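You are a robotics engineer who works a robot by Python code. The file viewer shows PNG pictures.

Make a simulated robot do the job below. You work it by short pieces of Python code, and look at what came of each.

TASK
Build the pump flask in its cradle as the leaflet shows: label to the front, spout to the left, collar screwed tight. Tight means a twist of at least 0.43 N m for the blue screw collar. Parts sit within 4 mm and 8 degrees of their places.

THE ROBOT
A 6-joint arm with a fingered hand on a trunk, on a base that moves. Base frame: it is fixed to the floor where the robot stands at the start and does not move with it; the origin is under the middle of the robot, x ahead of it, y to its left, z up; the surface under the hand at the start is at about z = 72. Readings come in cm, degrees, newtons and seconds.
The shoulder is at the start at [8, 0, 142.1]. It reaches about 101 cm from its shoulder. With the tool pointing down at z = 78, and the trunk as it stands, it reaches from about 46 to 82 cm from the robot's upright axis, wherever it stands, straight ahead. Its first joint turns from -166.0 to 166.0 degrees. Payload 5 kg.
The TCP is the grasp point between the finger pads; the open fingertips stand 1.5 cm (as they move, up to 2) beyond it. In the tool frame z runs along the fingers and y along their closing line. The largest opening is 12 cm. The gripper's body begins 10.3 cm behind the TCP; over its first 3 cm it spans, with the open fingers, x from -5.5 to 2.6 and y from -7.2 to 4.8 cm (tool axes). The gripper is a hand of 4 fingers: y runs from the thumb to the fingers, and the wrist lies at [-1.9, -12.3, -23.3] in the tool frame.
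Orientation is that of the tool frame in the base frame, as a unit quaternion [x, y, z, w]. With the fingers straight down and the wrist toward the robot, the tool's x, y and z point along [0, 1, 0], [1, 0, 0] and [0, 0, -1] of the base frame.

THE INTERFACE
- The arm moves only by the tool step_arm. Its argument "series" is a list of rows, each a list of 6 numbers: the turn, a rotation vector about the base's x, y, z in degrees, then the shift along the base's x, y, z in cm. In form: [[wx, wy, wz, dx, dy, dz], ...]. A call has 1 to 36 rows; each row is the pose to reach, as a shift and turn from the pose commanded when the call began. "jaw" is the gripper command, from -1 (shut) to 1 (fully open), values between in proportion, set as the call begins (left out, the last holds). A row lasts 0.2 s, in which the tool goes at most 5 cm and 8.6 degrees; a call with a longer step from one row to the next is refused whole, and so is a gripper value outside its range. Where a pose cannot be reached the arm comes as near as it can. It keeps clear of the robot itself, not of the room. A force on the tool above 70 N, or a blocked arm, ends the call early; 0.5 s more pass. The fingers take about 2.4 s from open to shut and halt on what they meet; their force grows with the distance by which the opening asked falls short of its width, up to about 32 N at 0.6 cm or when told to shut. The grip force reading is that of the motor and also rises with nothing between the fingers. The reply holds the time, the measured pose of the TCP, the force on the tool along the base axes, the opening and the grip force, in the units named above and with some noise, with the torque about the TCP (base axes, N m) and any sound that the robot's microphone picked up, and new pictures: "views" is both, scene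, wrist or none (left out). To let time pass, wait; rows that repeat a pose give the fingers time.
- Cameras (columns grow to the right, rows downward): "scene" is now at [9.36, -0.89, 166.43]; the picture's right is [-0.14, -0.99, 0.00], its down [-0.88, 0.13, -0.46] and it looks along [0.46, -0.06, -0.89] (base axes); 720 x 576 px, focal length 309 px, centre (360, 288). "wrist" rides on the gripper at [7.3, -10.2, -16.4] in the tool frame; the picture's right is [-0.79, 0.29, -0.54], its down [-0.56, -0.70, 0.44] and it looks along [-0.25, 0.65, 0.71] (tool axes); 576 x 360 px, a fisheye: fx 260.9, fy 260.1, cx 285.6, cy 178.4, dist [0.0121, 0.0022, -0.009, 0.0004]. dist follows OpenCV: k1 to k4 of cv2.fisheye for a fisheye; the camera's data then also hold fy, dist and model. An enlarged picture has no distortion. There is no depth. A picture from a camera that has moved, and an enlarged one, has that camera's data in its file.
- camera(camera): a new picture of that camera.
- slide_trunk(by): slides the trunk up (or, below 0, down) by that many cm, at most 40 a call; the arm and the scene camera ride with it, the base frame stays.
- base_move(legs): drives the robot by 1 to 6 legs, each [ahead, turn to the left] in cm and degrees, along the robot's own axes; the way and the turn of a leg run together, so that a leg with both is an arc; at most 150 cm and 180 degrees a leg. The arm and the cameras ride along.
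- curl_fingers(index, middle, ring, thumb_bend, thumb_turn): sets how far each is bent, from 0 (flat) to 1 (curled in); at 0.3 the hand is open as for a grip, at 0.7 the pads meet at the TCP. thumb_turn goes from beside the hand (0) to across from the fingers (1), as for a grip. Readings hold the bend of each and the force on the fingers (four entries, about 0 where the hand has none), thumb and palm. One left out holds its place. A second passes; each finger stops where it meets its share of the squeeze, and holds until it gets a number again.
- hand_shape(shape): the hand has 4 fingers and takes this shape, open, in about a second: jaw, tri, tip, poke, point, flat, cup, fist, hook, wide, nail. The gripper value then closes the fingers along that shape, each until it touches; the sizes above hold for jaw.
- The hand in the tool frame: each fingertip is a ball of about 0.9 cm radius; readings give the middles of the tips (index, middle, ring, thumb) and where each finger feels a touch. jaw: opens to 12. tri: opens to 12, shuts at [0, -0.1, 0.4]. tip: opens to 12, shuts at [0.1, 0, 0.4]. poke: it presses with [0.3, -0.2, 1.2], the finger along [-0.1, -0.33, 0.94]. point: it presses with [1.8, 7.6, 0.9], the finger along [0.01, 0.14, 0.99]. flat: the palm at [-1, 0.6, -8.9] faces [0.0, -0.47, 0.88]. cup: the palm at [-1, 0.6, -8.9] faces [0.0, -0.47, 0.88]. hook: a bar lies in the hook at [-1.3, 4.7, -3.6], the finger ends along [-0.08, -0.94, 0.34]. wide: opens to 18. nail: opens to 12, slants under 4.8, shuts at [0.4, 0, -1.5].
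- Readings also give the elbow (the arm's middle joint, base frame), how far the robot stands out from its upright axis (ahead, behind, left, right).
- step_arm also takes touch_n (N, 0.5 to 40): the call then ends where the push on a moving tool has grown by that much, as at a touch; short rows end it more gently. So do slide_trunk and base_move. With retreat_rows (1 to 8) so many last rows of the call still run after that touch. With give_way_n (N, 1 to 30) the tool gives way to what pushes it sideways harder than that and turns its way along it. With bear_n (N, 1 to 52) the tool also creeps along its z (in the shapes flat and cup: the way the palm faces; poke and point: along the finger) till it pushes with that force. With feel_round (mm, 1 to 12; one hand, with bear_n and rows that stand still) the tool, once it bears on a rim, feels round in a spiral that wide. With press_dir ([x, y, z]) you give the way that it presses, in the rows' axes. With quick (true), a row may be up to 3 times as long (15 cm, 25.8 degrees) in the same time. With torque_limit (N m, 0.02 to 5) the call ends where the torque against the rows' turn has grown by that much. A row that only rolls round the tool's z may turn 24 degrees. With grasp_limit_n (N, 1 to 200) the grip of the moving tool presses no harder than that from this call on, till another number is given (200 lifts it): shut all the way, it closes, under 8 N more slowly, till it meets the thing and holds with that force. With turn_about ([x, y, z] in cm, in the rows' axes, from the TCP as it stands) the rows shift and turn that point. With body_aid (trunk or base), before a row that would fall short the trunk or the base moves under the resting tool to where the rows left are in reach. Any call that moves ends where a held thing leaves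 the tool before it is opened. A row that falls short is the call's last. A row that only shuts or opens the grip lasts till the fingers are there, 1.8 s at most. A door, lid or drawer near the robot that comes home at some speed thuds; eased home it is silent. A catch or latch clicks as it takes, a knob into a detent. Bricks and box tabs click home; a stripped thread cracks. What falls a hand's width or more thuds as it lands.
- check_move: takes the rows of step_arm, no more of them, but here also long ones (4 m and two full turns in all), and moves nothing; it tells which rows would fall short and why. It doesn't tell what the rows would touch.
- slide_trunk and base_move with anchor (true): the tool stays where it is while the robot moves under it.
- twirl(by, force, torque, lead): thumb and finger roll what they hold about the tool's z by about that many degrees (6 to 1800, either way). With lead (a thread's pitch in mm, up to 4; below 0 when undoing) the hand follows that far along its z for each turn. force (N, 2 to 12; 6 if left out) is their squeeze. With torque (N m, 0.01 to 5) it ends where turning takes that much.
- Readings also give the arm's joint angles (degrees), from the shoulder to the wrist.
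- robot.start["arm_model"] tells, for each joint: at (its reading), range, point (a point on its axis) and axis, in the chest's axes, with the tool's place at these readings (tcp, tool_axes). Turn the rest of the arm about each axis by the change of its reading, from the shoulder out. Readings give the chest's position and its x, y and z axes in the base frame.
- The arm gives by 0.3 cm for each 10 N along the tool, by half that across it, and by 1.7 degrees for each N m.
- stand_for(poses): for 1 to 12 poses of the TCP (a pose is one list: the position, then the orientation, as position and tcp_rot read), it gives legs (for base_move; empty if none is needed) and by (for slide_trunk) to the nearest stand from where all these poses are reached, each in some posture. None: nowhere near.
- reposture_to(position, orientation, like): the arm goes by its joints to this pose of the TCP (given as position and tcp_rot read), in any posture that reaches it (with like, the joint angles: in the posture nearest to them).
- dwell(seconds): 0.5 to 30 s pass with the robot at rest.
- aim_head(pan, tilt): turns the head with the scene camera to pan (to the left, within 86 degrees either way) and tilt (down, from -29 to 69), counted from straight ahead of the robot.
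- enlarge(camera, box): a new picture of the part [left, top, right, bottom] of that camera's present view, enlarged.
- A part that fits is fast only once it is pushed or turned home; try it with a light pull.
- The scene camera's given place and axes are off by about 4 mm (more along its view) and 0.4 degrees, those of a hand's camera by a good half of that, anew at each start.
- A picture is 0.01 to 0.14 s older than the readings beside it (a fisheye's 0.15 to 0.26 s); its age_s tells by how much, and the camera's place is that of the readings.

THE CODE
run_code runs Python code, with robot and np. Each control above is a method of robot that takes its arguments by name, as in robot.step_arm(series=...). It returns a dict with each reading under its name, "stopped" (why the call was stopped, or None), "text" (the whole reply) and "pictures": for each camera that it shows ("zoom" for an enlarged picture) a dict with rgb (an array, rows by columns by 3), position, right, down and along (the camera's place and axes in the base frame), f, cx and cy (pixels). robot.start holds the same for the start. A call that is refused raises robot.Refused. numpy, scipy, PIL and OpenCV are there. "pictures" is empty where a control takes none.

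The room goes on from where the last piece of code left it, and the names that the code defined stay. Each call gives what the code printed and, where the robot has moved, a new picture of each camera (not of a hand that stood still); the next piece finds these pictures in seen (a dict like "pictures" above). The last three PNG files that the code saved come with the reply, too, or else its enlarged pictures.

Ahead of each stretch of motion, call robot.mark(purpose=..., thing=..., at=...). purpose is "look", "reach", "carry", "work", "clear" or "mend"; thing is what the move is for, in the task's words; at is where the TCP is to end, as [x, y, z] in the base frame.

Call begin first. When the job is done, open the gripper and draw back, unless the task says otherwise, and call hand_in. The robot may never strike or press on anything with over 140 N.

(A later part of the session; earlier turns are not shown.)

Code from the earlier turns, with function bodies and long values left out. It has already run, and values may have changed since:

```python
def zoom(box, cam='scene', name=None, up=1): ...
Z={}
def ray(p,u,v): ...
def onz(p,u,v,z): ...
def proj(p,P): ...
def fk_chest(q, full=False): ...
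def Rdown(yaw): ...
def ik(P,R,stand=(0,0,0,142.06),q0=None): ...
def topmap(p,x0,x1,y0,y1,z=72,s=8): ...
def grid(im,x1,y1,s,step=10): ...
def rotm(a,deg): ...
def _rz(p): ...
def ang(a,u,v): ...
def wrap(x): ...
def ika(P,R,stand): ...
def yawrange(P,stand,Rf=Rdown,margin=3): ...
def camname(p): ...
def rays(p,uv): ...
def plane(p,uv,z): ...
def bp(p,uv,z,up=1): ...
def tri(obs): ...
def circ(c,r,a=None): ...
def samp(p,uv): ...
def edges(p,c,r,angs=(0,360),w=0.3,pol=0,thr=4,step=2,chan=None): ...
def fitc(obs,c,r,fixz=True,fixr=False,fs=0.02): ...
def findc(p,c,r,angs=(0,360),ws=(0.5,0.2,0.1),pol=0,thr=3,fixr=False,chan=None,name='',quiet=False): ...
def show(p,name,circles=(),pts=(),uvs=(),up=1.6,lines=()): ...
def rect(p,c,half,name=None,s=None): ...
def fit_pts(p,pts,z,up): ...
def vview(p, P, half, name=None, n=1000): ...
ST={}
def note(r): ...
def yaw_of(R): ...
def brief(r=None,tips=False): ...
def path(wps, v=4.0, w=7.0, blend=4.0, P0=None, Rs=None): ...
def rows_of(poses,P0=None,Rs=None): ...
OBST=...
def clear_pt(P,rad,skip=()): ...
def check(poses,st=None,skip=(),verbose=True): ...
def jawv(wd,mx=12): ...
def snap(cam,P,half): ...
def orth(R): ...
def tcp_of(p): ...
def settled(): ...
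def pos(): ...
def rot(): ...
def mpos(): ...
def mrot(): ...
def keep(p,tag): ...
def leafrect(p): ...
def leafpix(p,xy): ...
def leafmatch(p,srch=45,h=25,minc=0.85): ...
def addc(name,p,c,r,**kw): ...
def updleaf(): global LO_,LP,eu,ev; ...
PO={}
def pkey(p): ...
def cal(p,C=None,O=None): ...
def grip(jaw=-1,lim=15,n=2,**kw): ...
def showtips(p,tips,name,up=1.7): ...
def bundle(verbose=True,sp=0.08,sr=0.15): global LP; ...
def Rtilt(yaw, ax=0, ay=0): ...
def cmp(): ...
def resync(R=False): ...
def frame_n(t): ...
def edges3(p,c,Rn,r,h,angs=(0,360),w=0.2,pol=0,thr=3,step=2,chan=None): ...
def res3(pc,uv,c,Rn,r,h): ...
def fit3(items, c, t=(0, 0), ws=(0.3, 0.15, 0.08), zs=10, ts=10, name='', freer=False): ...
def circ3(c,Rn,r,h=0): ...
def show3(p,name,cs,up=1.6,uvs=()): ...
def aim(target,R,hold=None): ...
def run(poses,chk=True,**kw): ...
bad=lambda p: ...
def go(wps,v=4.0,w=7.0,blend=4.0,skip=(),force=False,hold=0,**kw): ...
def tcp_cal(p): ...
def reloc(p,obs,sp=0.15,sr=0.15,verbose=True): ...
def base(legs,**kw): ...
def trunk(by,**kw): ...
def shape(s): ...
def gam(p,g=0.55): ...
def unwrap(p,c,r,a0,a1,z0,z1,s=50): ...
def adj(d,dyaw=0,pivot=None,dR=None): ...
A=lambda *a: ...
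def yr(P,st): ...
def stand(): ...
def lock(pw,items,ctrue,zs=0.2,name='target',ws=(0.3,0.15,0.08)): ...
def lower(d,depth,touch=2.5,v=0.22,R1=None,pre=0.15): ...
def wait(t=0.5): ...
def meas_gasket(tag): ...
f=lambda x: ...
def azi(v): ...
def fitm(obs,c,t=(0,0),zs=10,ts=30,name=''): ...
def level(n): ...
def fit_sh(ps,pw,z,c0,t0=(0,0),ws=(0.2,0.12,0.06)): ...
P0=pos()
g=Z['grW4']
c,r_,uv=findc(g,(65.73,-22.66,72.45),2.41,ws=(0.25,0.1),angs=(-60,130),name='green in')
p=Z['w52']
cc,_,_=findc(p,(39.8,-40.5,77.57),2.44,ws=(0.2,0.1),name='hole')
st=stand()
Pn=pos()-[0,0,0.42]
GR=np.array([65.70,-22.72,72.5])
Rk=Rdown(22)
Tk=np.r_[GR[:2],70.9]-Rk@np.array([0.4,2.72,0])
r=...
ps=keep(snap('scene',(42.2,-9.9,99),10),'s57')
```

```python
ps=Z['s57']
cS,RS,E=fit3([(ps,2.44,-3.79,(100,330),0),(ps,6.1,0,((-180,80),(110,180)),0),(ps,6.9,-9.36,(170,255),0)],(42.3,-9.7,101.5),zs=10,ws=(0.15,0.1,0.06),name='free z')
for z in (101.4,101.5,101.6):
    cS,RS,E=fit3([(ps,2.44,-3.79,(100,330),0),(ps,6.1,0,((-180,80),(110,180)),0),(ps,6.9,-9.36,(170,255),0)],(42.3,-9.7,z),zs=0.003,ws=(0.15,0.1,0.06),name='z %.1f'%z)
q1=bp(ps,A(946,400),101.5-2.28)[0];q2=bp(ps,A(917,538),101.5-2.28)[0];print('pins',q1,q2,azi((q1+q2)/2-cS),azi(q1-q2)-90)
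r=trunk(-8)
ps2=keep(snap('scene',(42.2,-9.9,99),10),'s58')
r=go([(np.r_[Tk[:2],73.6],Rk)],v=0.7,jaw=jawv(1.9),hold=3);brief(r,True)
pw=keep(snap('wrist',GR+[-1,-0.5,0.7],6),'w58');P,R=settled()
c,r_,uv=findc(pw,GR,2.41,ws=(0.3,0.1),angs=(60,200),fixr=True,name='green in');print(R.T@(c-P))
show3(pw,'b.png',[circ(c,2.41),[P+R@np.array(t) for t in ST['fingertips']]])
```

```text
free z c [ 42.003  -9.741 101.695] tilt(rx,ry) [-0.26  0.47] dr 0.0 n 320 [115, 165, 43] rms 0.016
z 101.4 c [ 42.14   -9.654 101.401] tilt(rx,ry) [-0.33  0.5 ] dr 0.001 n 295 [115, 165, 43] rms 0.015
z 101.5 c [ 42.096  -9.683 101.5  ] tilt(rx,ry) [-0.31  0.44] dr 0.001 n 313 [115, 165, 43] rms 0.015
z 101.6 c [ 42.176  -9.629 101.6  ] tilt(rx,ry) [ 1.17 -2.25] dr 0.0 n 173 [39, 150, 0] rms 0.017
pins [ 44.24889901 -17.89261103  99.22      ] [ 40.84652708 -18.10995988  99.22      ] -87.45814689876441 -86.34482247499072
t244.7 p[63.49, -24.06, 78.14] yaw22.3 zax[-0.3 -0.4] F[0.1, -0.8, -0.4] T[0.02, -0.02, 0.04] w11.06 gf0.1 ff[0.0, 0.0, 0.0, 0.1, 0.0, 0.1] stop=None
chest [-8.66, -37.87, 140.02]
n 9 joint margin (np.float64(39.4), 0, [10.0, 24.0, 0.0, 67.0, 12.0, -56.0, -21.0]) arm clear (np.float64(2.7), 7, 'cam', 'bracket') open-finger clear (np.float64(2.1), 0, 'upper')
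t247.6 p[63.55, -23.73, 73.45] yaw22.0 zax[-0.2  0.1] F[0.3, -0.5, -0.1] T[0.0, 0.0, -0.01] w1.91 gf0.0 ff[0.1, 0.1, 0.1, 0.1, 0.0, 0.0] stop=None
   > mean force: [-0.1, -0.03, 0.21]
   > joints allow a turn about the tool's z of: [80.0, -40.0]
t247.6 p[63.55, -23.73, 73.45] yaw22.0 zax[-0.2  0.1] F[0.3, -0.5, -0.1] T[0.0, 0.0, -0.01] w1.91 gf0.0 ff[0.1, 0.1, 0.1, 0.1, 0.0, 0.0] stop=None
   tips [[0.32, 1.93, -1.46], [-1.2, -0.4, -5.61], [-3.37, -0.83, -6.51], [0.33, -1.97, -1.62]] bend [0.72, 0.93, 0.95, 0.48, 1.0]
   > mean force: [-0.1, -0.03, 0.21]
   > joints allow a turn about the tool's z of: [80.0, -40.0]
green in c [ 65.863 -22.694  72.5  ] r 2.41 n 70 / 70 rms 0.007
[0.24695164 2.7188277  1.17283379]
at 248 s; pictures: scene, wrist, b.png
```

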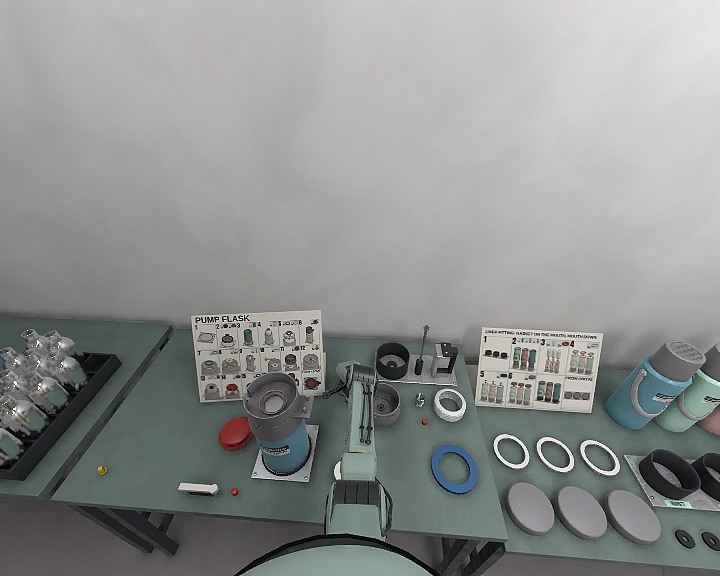

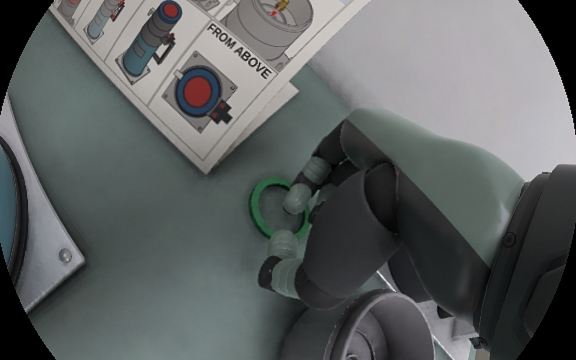

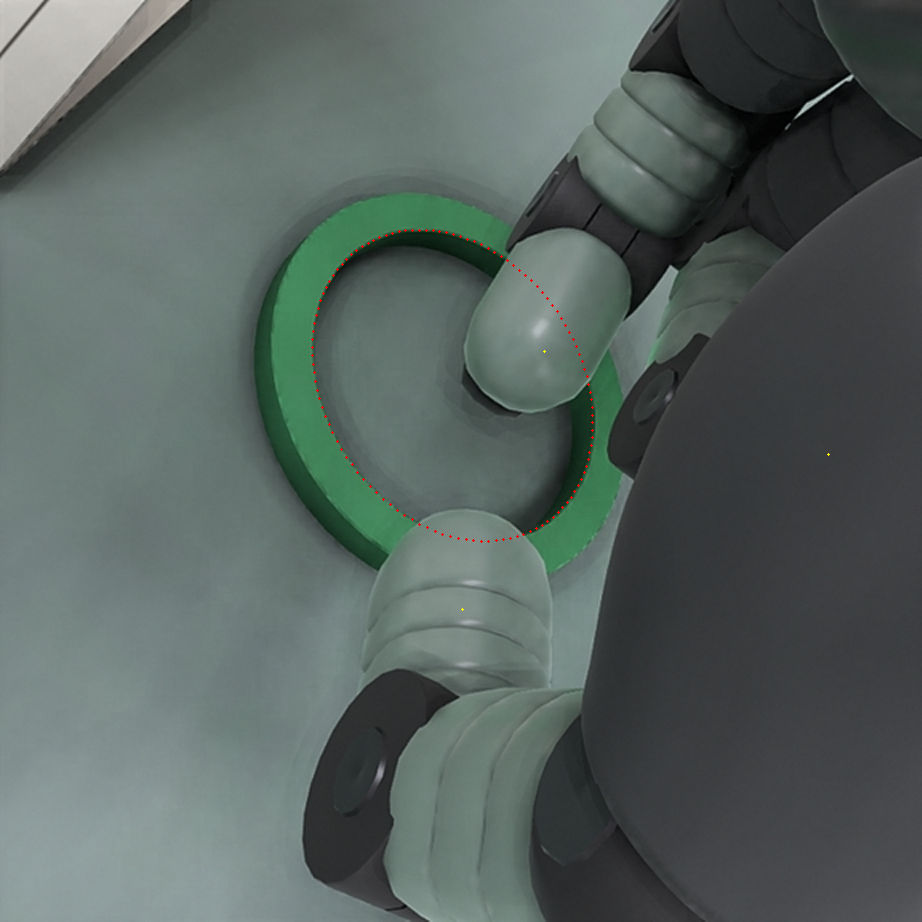

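```python
def ray(p,uv):
    pc=cal(p);X=bp(p,uv,pc['position'][2]-10)[0];d=X-pc['position'];return pc['position'],d/np.linalg.norm(d)
def ontool(p,uv,x,P,R):
    o,d=ray(p,uv);o=R.T@(o-P);d=R.T@d;t=(x-o[0])/d[0];return (o+t*d).round(2)
for nme,uv in [('thumb IP',(358,770)),('thumb MCP',(575,820)),('index DIP',(541,192)),('index PIP',(655,35))]:
    print(nme,[ontool(pw,A(*uv),x,P,R) for x in (1.2,1.35,1.5)])
print('middle DIP',[ontool(pw,A(655,397),x,P,R) for x in (-0.2,-0.35)])
print('index nail',[ontool(pw,A(465,385),x,P,R) for x in (0.9,1.0)],[ontool(pw,A(520,413),x,P,R) for x in (-0.2,0.3)])
ps=keep(snap('scene',P+[0,0,3],9),'s59');show3(ps,'a.png',[[P+R@np.array(t) for t in ST['fingertips']]])
```

```text
thumb IP [array([ 1.2 , -4.48, -2.4 ]), array([ 1.35, -4.62, -2.75]), array([ 1.5 , -4.76, -3.1 ])]
thumb MCP [array([ 1.2 , -5.63, -6.5 ]), array([ 1.35, -5.74, -6.74]), array([ 1.5 , -5.85, -6.99])]
index DIP [array([ 1.2 ,  4.14, -1.55]), array([ 1.35,  3.79, -1.92]), array([ 1.5 ,  3.44, -2.28])]
index PIP [array([ 1.2 ,  6.06, -3.41]), array([ 1.35,  5.65, -3.73]), array([ 1.5 ,  5.25, -4.05])]
middle DIP [array([-0.2 ,  0.57, -3.6 ]), array([-0.35,  0.79, -3.34])]
index nail [array([ 0.9 ,  1.31, -0.71]), array([ 1.  ,  1.13, -0.96])] [array([-0.2 ,  1.79, -0.23]), array([ 0.3 ,  0.99, -1.31])]
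at 248 s; pictures: a.png
```

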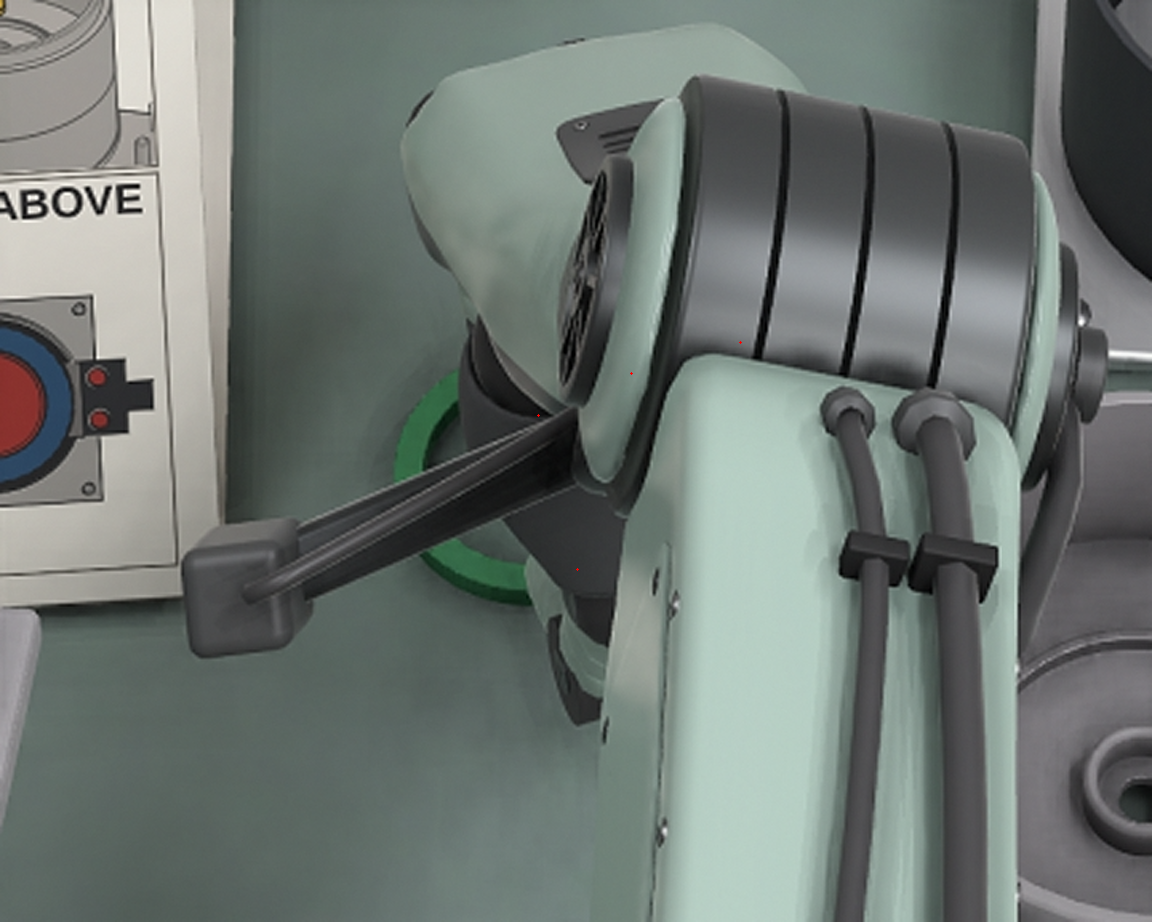

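```python
resync()
d=R@np.array([-0.08,-0.08,0]);d[2]=0
r=lower(d,2.9,touch=3,v=0.25,pre=1.4)
pw=keep(snap('wrist',GR+[-1,-0.5,0.2],5),'w60');P,R=settled()
c,r_,uv=findc(pw,c,2.41,ws=(0.3,0.1),angs=(80,190),fixr=True,name='green in');print(R.T@(c-P))
show3(pw,'b.png',[circ(c,2.41),[P+R@np.array(t) for t in ST['fingertips']]])
```

```text
t250.8 p[63.33, -23.8, 71.36] yaw22.0 zax[-0.1  0.2] F[-0.9, 0.2, 2.1] T[-0.01, -0.05, 0.0] w1.92 gf0.1 ff[1.7, 0.0, 0.0, 0.1, 0.1, 0.0] stop=stopped in row 13: the force on the tool changed by as much as was asked; the commanded pose now lies on the row's line, as far along as the tool got
   tips [[0.4, 1.81, -1.53], [-1.25, -0.49, -5.61], [-3.37, -0.83, -6.51], [0.33, -1.97, -1.62]] bend [0.73, 0.93, 0.95, 0.48, 1.0]
   > touch: [[0.89, 1.29, -0.53], -, -, -]
   > joints allow a turn about the tool's z of: [70.0, -30.0]
   > stopped in row 13: the force on the tool changed by as much as was asked; the commanded pose now lies on the row's line, as far along as the tool got
   went [-0.25 -0.18 -2.2 ]
green in c [ 65.588 -22.776  72.5  ] r 2.41 n 55 / 55 rms 0.005
[ 0.35827252  2.73625223 -1.02173133]
at 251 s; pictures: scene, wrist, b.png
```

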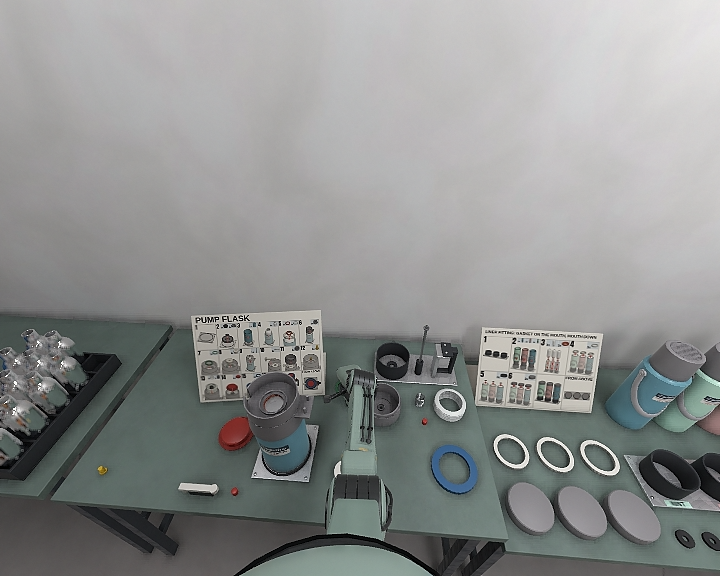

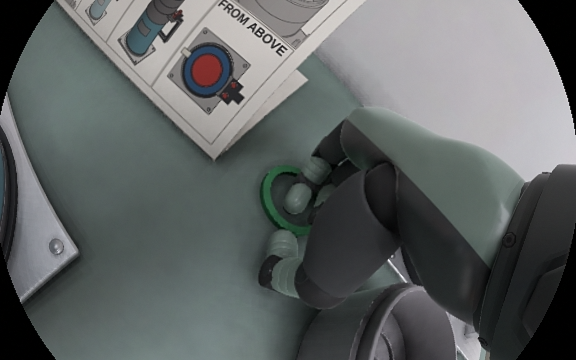

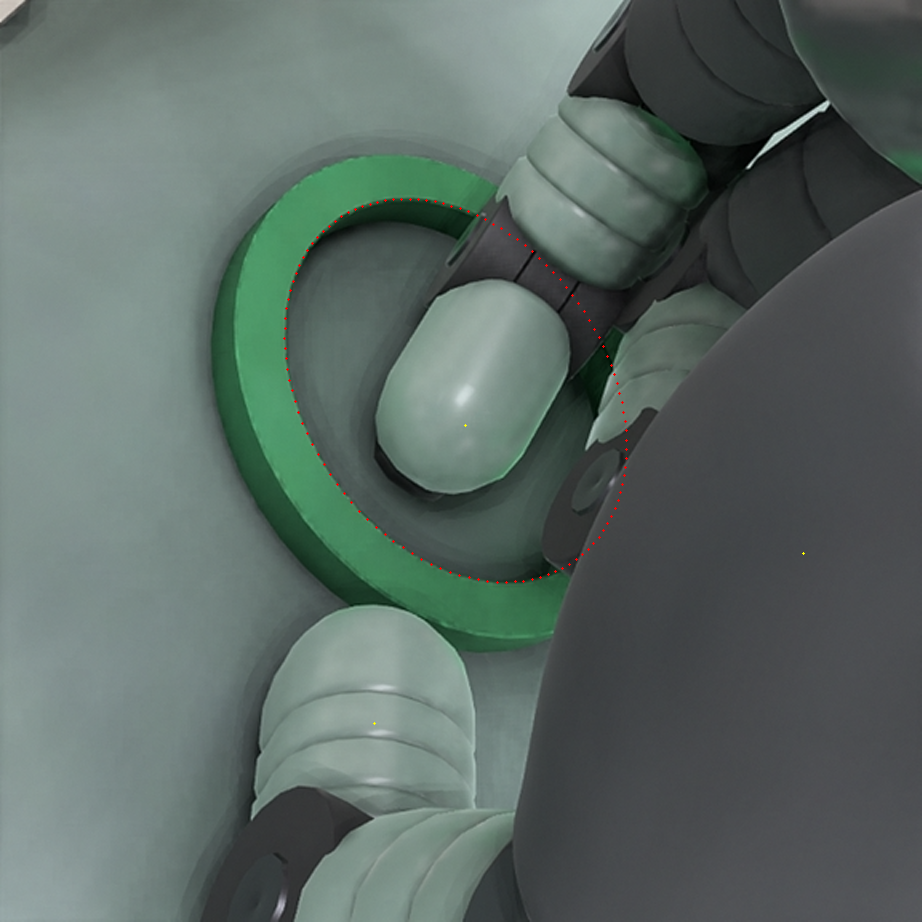

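```python
r=run([(pos(),rot())]*3,jaw=-1,grasp_limit_n=5,bear_n=3,chk=False);brief(r,True)
pw=keep(snap('wrist',GR+[-1,-0.5,0.2],5),'w61');P,R=settled()
show3(pw,'b.png',[[P+R@np.array(t) for t in ST['fingertips']]])
```

```text
t252.5 p[63.3, -23.82, 71.36] yaw22.0 zax[-0.1  0.3] F[-0.6, 0.9, 3.3] T[0.01, -0.02, -0.04] w0.08 gf4.9 ff[5.6, 0.0, 0.0, 0.0, 5.0, 0.0] stop=None
   tips [[0.53, 0.79, -1.54], [-1.15, -0.52, -6.41], [-3.29, -0.87, -7.23], [0.29, -1.21, -1.58]] bend [0.75, 0.97, 0.99, 0.5, 1.0]
   > mean force: [0.02, -0.09, 2.88]
   > touch: [[0.4, 0.28, -0.72], -, -, [0.21, -0.52, -1.19]]
   > joints allow a turn about the tool's z of: [70.0, -30.0]
at 252 s; pictures: scene, wrist, b.png
```

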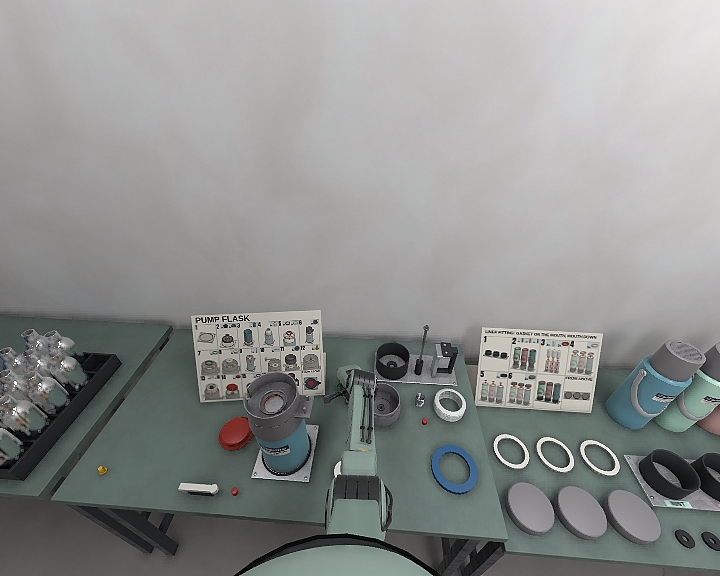

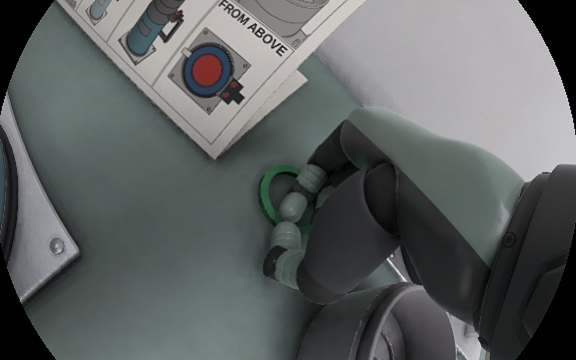

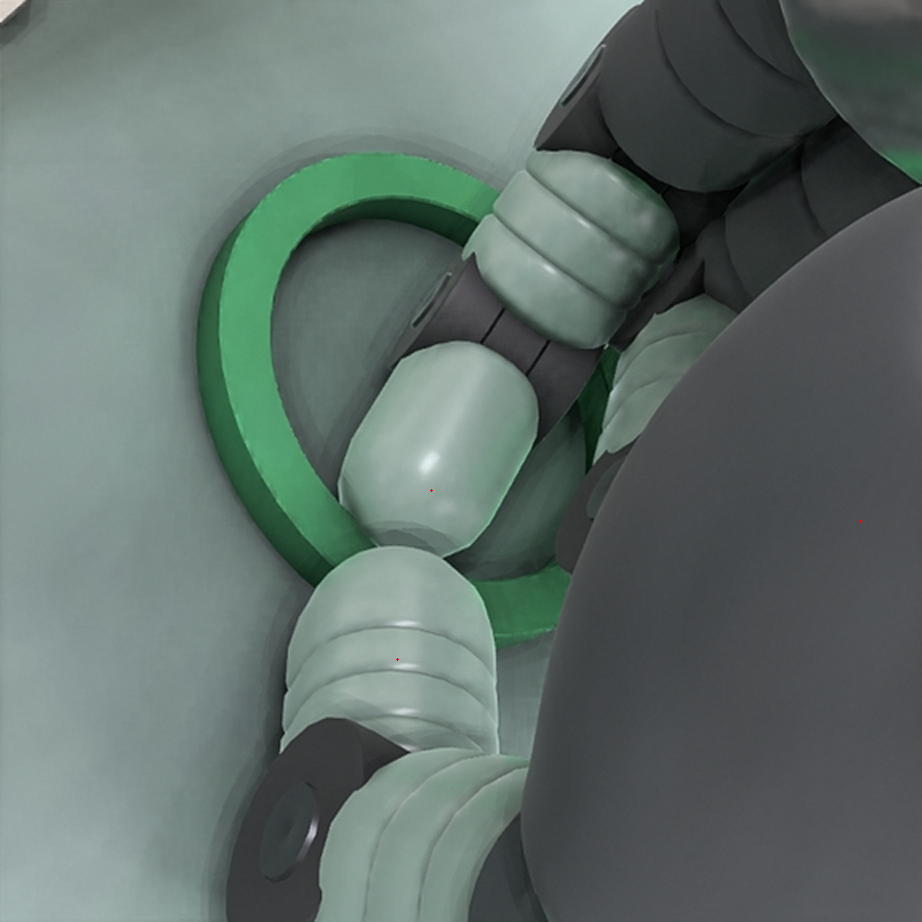

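```python
robot.mark(purpose='carry',thing='green ring',at=[39.8,-9.6,98.3])
resync()
ps=path([(pos()+[0,0,1.7],None)],v=0.6)
r=run(ps+[ps[-1]]*3,chk=False);brief(r,True)
pw=keep(snap('wrist',GR+[-1,-0.5,1.2],5.5),'w62');P,R=settled()
show3(pw,'b.png',[[P+R@np.array(t) for t in ST['fingertips']],circ(P+R@np.array([0.45,2.7,-1.02]),2.41)])
```

```text
t254.2 p[63.48, -23.78, 72.96] yaw22.0 zax[-0.2  0.1] F[0.2, 0.5, 0.7] T[-0.03, -0.01, -0.01] w0.02 gf2.8 ff[2.4, 0.0, 0.0, 0.1, 2.4, 0.0] stop=None
   tips [[0.49, 0.84, -1.39], [-1.12, -0.37, -6.44], [-3.41, -0.7, -7.26], [0.28, -1.2, -1.71]] bend [0.75, 0.98, 0.99, 0.5, 1.0]
   > mean force: [-0.05, 0.19, -0.03]
   > touch: [[0.27, 0.19, -0.87], -, -, [0.17, -0.34, -1.02]]
   > joints allow a turn about the tool's z of: [80.0, -40.0]
at 254 s; pictures: scene, wrist, b.png
```

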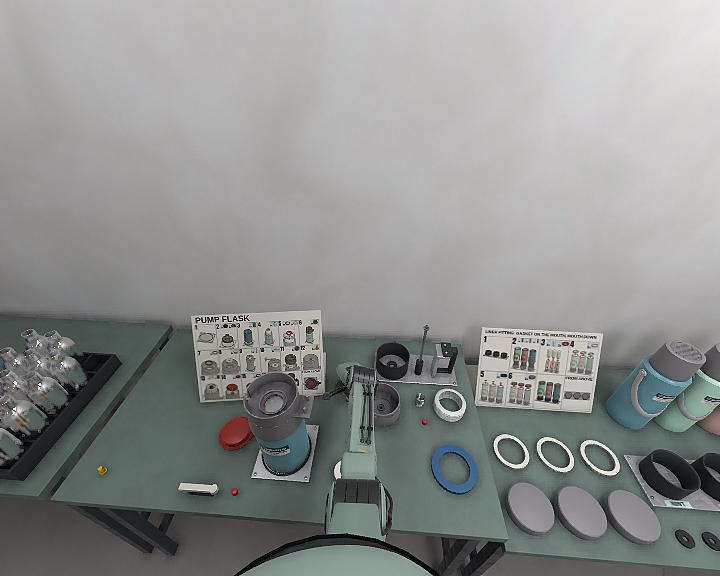

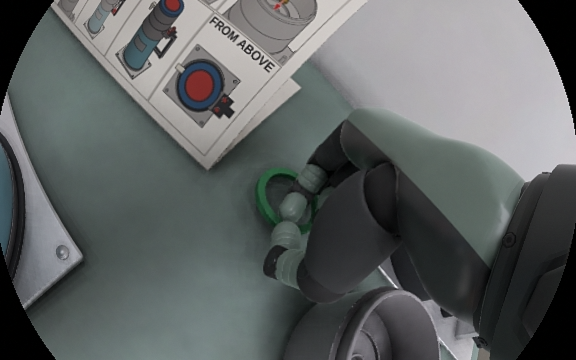

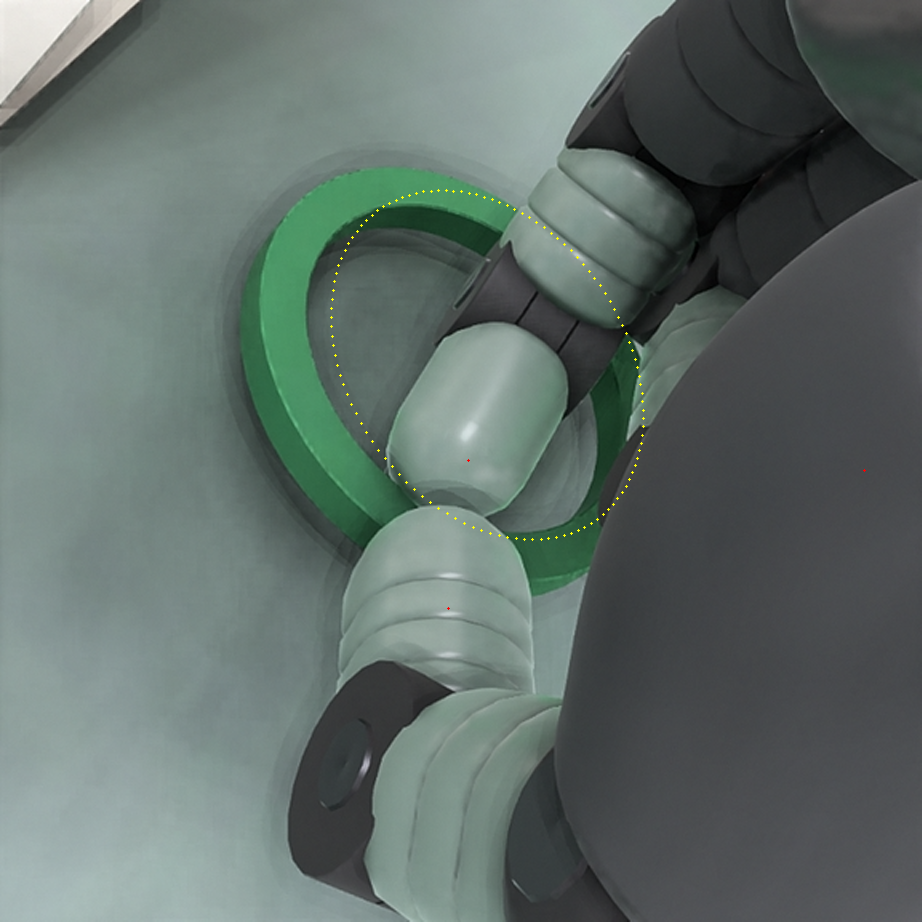

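```python
def fit_green(pw,c0,t0,ws=(0.12,0.06),name='green'):
    P,R=settled();y=yaw_of(R)
    return fit3([(pw,2.41,0,((y+35,y+150),(y+215,y+240)),0)],c0,t=t0,ws=ws,zs=10,ts=100,name=name)
c0,t0=fitm([(pw,2.41,0,[(307,290),(330,240),(390,206),(450,214),(495,232),(330,400),(380,465),(530,533),(575,524),(600,500)])],P+R@np.array([0.45,2.7,-0.5]),ts=1000)
cg,Rg,E=fit_green(pw,c0,t0);print('tool c',R.T@(cg-P),'n',R.T@Rg[:,2],'lowest',circ3(cg,Rg,3.05,-0.5)[:,2].min())
r=wait(1.0)
pw=keep(snap('wrist',GR+[-1,-0.5,1.2],5.5),'w63');P,R=settled()
cg,Rg,E=fit_green(pw,c0,t0);print('tool c',R.T@(cg-P),'n',R.T@Rg[:,2],'lowest',circ3(cg,Rg,3.05,-0.5)[:,2].min())
show3(pw,'b.png',[circ3(cg,Rg,2.41),circ3(cg,Rg,3.05),circ3(cg,Rg,3.05,-0.5)])
```

```text
c [ 65.57 -22.55  73.85] tilt [-5.52  5.31] rms 0.014
green c [ 65.772 -22.542  73.589] tilt(rx,ry) [-4.49  3.99] dr -0.0 n 71 [71] rms 0.008
tool c [ 0.57755019  2.79192303 -0.55429372] n [ 0.05094472  0.09402794 -0.99426525] lowest 72.77250664195651
t255.2 p[63.48, -23.78, 72.96] yaw22.0 zax[-0.2  0.1] F[0.2, 0.5, 0.2] T[0.01, -0.01, 0.02] w0.02 gf3.5 ff[2.4, 0.0, 0.1, 0.1, 2.4, 0.0] stop=None
   > mean force: [0.18, -0.05, 0.03]
   > touch: [[0.3, 0.21, -0.88], -, -, [0.21, -0.39, -0.98]]
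green c [ 65.784 -22.543  73.591] tilt(rx,ry) [-4.49  3.99] dr -0.0 n 71 [71] rms 0.008
tool c [ 0.57765738  2.79198589 -0.55421578] n [ 0.0509216   0.09415301 -0.9942546 ] lowest 72.77415662182298
at 255 s; pictures: scene, wrist, b.png
```

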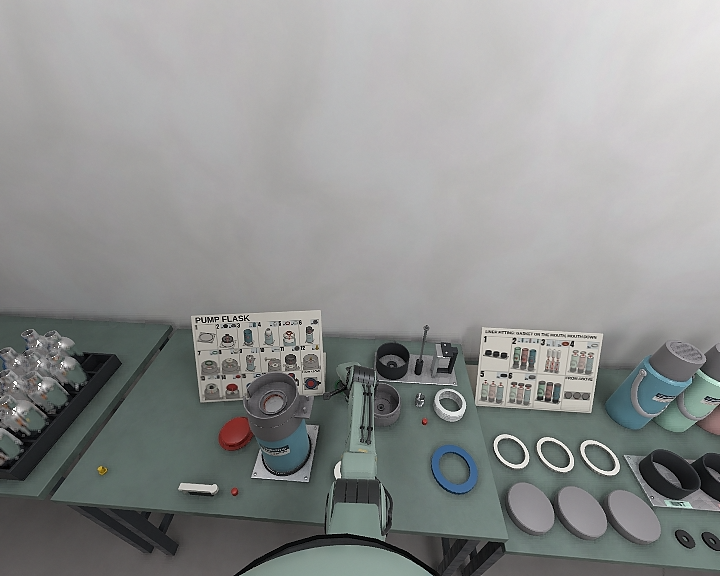

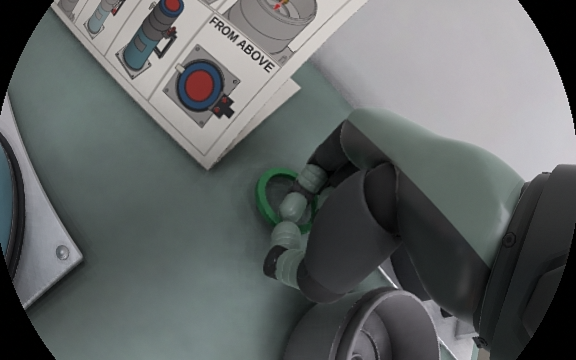

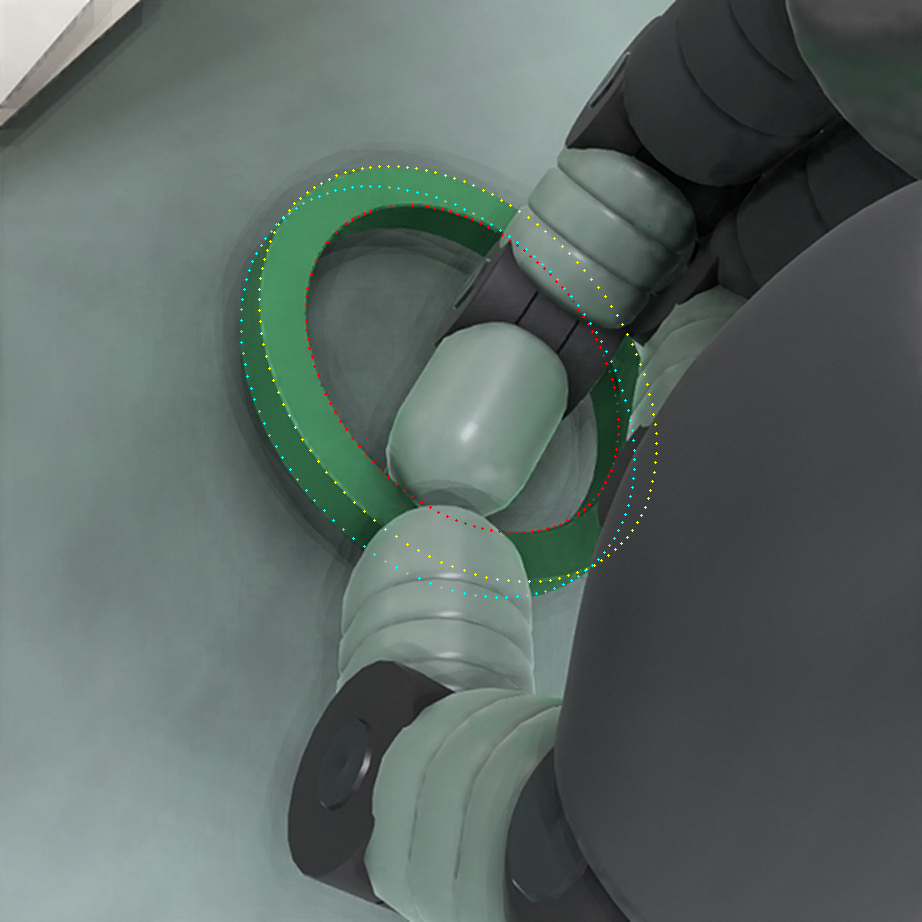

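```python
HOLD=R.T@(cg-P);NRM=R.T@Rg[:,2]
SHT=np.array([42.03,-9.72,101.62]);FLOOR=SHT[2]-3.79
def green_pose(yaw,alpha,dz,cen=SHT):
    R0_=Rdown(yaw);R1=level(R0_@NRM)@R0_;d=np.array([np.cos(np.radians(yaw)),np.sin(np.radians(yaw)),0])
    Rr=rotm(np.cross([0,0,1],d),alpha);R2=Rr@R1
    top=Rr@(3.05*d);bot=Rr@(3.05*d-np.array([0,0,0.5]))
    ctr=np.r_[cen[:2],0]+d*(3.06-top@d)+[0,0,FLOOR-bot[2]+dz]
    return ctr-R2@HOLD,R2,ctr
st=stand()
for yaw in (-22,-15,-10):
    T,Rp,ctr=green_pose(yaw,20.5,1.2);print(yaw,T,ctr)
    print(check(path([((52,-17,103.5),Rtilt(5,-6)),(T+[0,0,3.8],Rp),(T,Rp)],P0=pos()+[0,0,15.9],blend=2),st=st[:3]+(155.9,),skip=('stack','bracket')))
```

```text
-22 [ 39.37405248  -9.23146369 100.73122072] [ 42.21835724  -9.79610126 100.56646861]
n 13 joint margin (np.float64(10.6), 10, [-22.0, 10.0, 0.0, 109.0, -18.0, -104.0, 54.0]) arm clear (np.float64(13.2), 0, 'palm', 'leaflet') open-finger clear (np.float64(4.6), 0, 'leaflet')
True
-15 [ 39.33431191  -9.55878375 100.73122072] [ 42.22622766  -9.77257904 100.56646861]
n 12 joint margin (np.float64(12.4), 9, [-20.0, 9.0, 0.0, 110.0, -16.0, -103.0, 46.0]) arm clear (np.float64(13.2), 0, 'palm', 'leaflet') open-finger clear (np.float64(4.6), 0, 'leaflet')
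True
-10 [ 39.3305189   -9.79434192 100.73122072] [ 42.23006352  -9.7552766  100.56646861]
n 12 joint margin (np.float64(13.6), 9, [-19.0, 9.0, 0.0, 110.0, -14.0, -101.0, 41.0]) arm clear (np.float64(13.2), 0, 'palm', 'leaflet') open-finger clear (np.float64(4.6), 0, 'leaflet')
True
at 255 s; pictures: none, as the robot has not moved
```

```python
r=trunk(15.8)
T,Rp,ctr=green_pose(-22,20.5,1.4)
r=go([((54,-18,103.8),Rtilt(5,-6)),(T+[0,0,3.8],Rp),(T,Rp)],blend=2,v=3,w=6,skip=('stack','bracket'),hold=3);brief(r,True)
ps=keep(snap('scene',(42.1,-9.7,100),8),'s64');pw=keep(snap('wrist',(42.1,-9.7,99.5),7.5),'w64');P,R=settled()
cg=P+R@HOLD;Rg=level(R@NRM).T;print(cg,ctr)
cc=[circ3(cg,Rg,2.41),circ(SHT,6.1),circ(np.r_[SHT[:2],FLOOR],2.44),circ(np.r_[SHT[:2],FLOOR+0.62],3.37)]
show3(ps,'a.png',cc);show3(pw,'b.png',cc)
```

```text
t257.7 p[63.49, -23.86, 88.67] yaw22.0 zax[-0.2  0.1] F[-0.5, 0.0, -0.2] T[-0.02, -0.01, 0.04] w0.02 gf2.6 ff[2.3, 0.0, 0.0, 0.1, 2.4, 0.1] stop=None
   > touch: [[0.17, 0.08, -0.87], -, -, [0.05, -0.35, -0.98]]
chest [-8.74, -37.94, 155.8]
n 16 joint margin (np.float64(10.9), 13, [-22.0, 10.0, 0.0, 108.0, -18.0, -104.0, 54.0]) arm clear (np.float64(12.7), 0, 'palm', 'leaflet') open-finger clear (np.float64(4.4), 0, 'leaflet')
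t261.6 p[39.33, -9.02, 100.89] yaw-21.8 zax[-12.8   8.1] F[-0.5, 0.5, -0.8] T[-0.03, 0.0, -0.01] w0.01 gf3.1 ff[2.6, 0.1, 0.1, 0.0, 2.5, 0.0] stop=None
   > mean force: [0.42, 0.06, -0.17]
   > touch: [[0.23, 0.11, -0.91], -, -, [0.09, -0.45, -0.91]]
   > joints allow a turn about the tool's z of: [30.0, -150.0]
t261.6 p[39.33, -9.02, 100.89] yaw-21.8 zax[-12.8   8.1] F[-0.5, 0.5, -0.8] T[-0.03, 0.0, -0.01] w0.01 gf3.1 ff[2.6, 0.1, 0.1, 0.0, 2.5, 0.0] stop=None
   tips [[0.61, 0.77, -1.4], [-1.12, -0.37, -6.44], [-3.41, -0.7, -7.26], [0.26, -1.23, -1.62]] bend [0.75, 0.98, 0.99, 0.5, 1.0]
   > mean force: [0.42, 0.06, -0.17]
   > touch: [[0.23, 0.11, -0.91], -, -, [0.09, -0.45, -0.91]]
   > joints allow a turn about the tool's z of: [30.0, -150.0]
[ 41.98402566  -9.56869732 100.92439181] [ 42.21835724  -9.79610126 100.76646861]
at 262 s; pictures: scene, wrist, a.png, b.png
```

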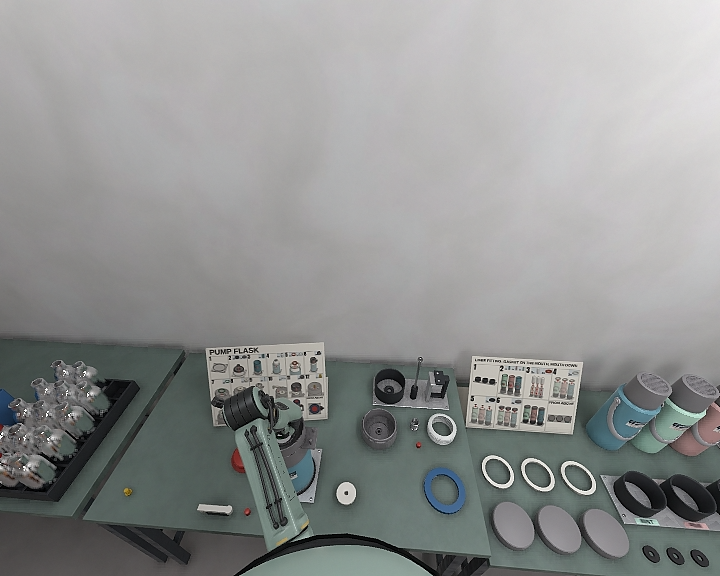

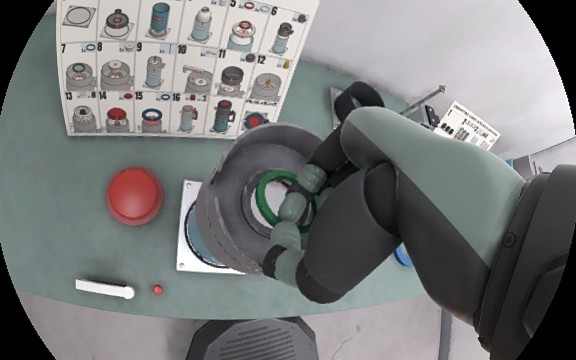

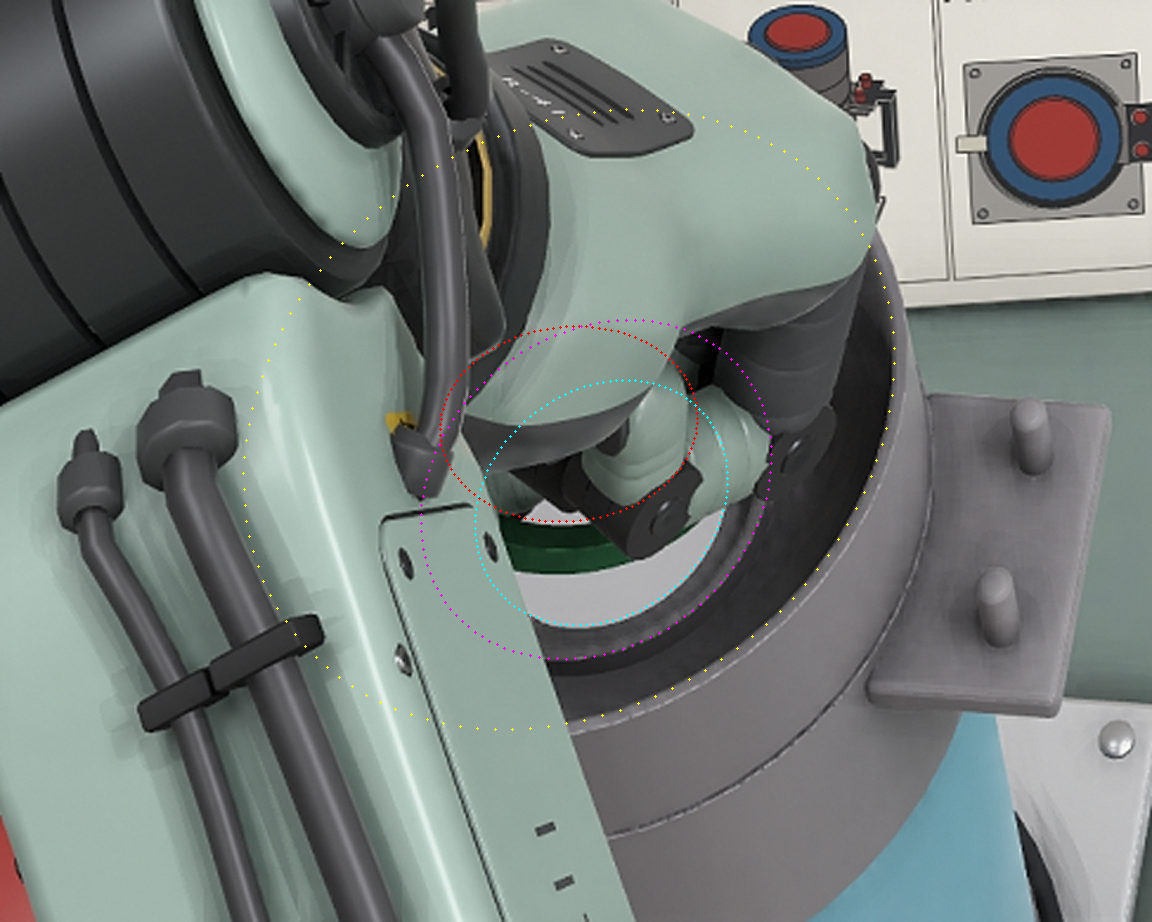

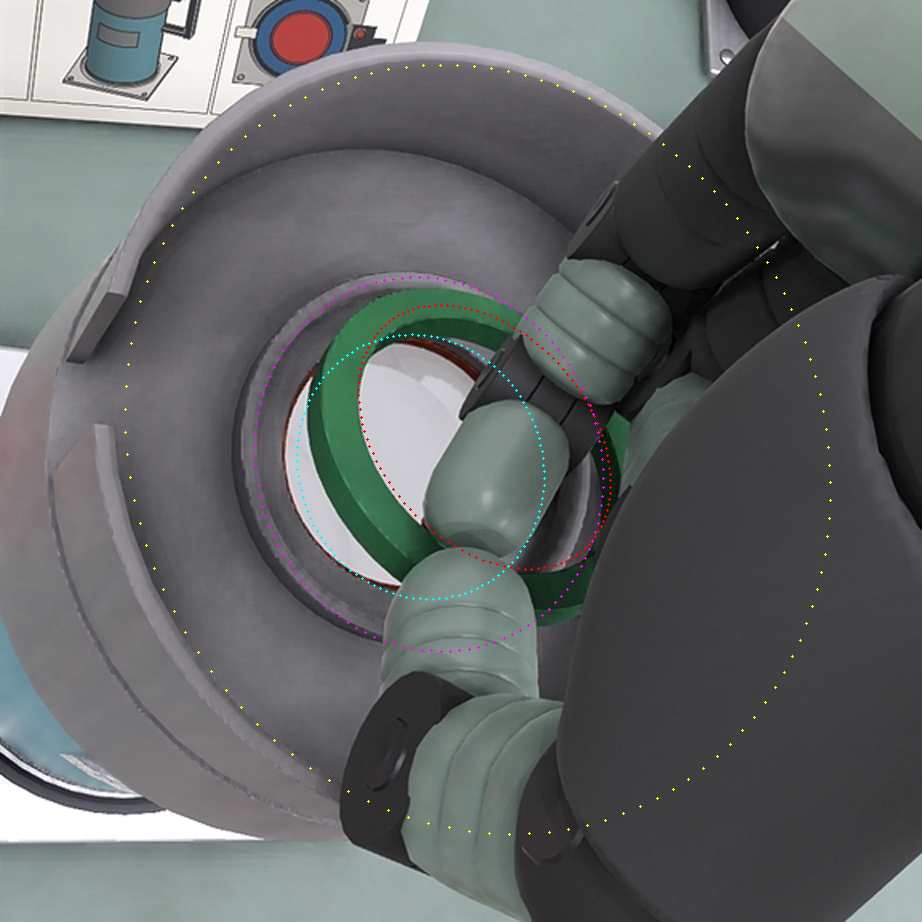

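```python
PO.clear()
c0,t0=fitm([(pw,6.1,0,[(124,293),(110,424),(140,560),(230,710),(300,775)]),(pw,6.33,0,[(430,42),(300,68),(200,140),(560,70),(650,125)]),(pw,2.44,-3.79,[(284,450),(300,385),(310,535),(370,584)])],SHT,ts=0.01)
items=[(pw,6.1,0,((-25,80),(108,160)),0),(pw,2.44,-3.79,(85,165),0),(pw,3.37,-3.79+0.62,(10,160),0)]
cS,RS,E=fit3(items,c0,ws=(0.1,0.06),zs=10,ts=0.05,name='shoulder')
off=SHT-cS;PO[pkey(pw)]=np.r_[off,0,0,0];print('off',off)
c0,t0=fitm([(pw,2.41,0,[(359,395),(372,350),(410,322),(450,315),(505,333),(375,460),(420,527),(540,571),(585,563)])],cg+off,t=(7,19),ts=1000)
cg2,Rg2,E=fit_green(pw,c0,t0);P,R=settled();print('tool',R.T@(cg2-off-P),R.T@Rg2[:,2])
d=np.array([np.cos(np.radians(-22)),np.sin(np.radians(-22)),0]);l=np.cross([0,0,1],d)
print('n along d,l',np.degrees(np.arcsin([Rg2[:,2]@d,Rg2[:,2]@l])))
top=circ3(cg2,Rg2,3.05)-SHT;bot=circ3(cg2,Rg2,3.05,-0.5)-SHT
print('far top',(top@d).max(),'lat',(top@l).max(),(top@l).min(),(bot@l).max(),(bot@l).min(),'low',bot[:,2].min()+3.79)
cc=[circ3(cg2,Rg2,2.41),circ3(cg2,Rg2,3.05,-0.5),circ(SHT,6.1),circ(np.r_[SHT[:2],FLOOR],2.44),circ(np.r_[SHT[:2],FLOOR+0.62],3.37)]
show3(pw,'b.png',cc);show3(ps,'a.png',cc)
print('thumb IP',ontool(pw,A(386,752),1.3,P+off,R))
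```

```text
c [ 42.08  -9.46 101.68] tilt [ 0. -0.] rms 0.037
shoulder c [ 42.147  -9.528 101.478] tilt(rx,ry) [ 0.01 -0.01] dr -0.0 n 193 [79, 40, 75] rms 0.018
off [-0.11669985 -0.19231971  0.14226009]
 c [ 41.71  -9.77 101.18] tilt [ 6.07 21.55] rms 0.034
green c [ 41.785  -9.882 100.918] tilt(rx,ry) [ 4.83 21.15] dr -0.0 n 69 [71] rms 0.009
tool [ 0.42784305  2.80050567 -0.40933492] [ 0.10585442  0.11094996 -0.98817253]
n along d,l [21.40634886  3.36348359]
far top 2.672595343706679 lat 2.803064915833778 -3.286305208493604 2.7737298399217947 -3.3156402844055894 low 1.495688323879457
thumb IP [ 1.3  -3.78 -2.66]
at 262 s; pictures: b.png, a.png
```

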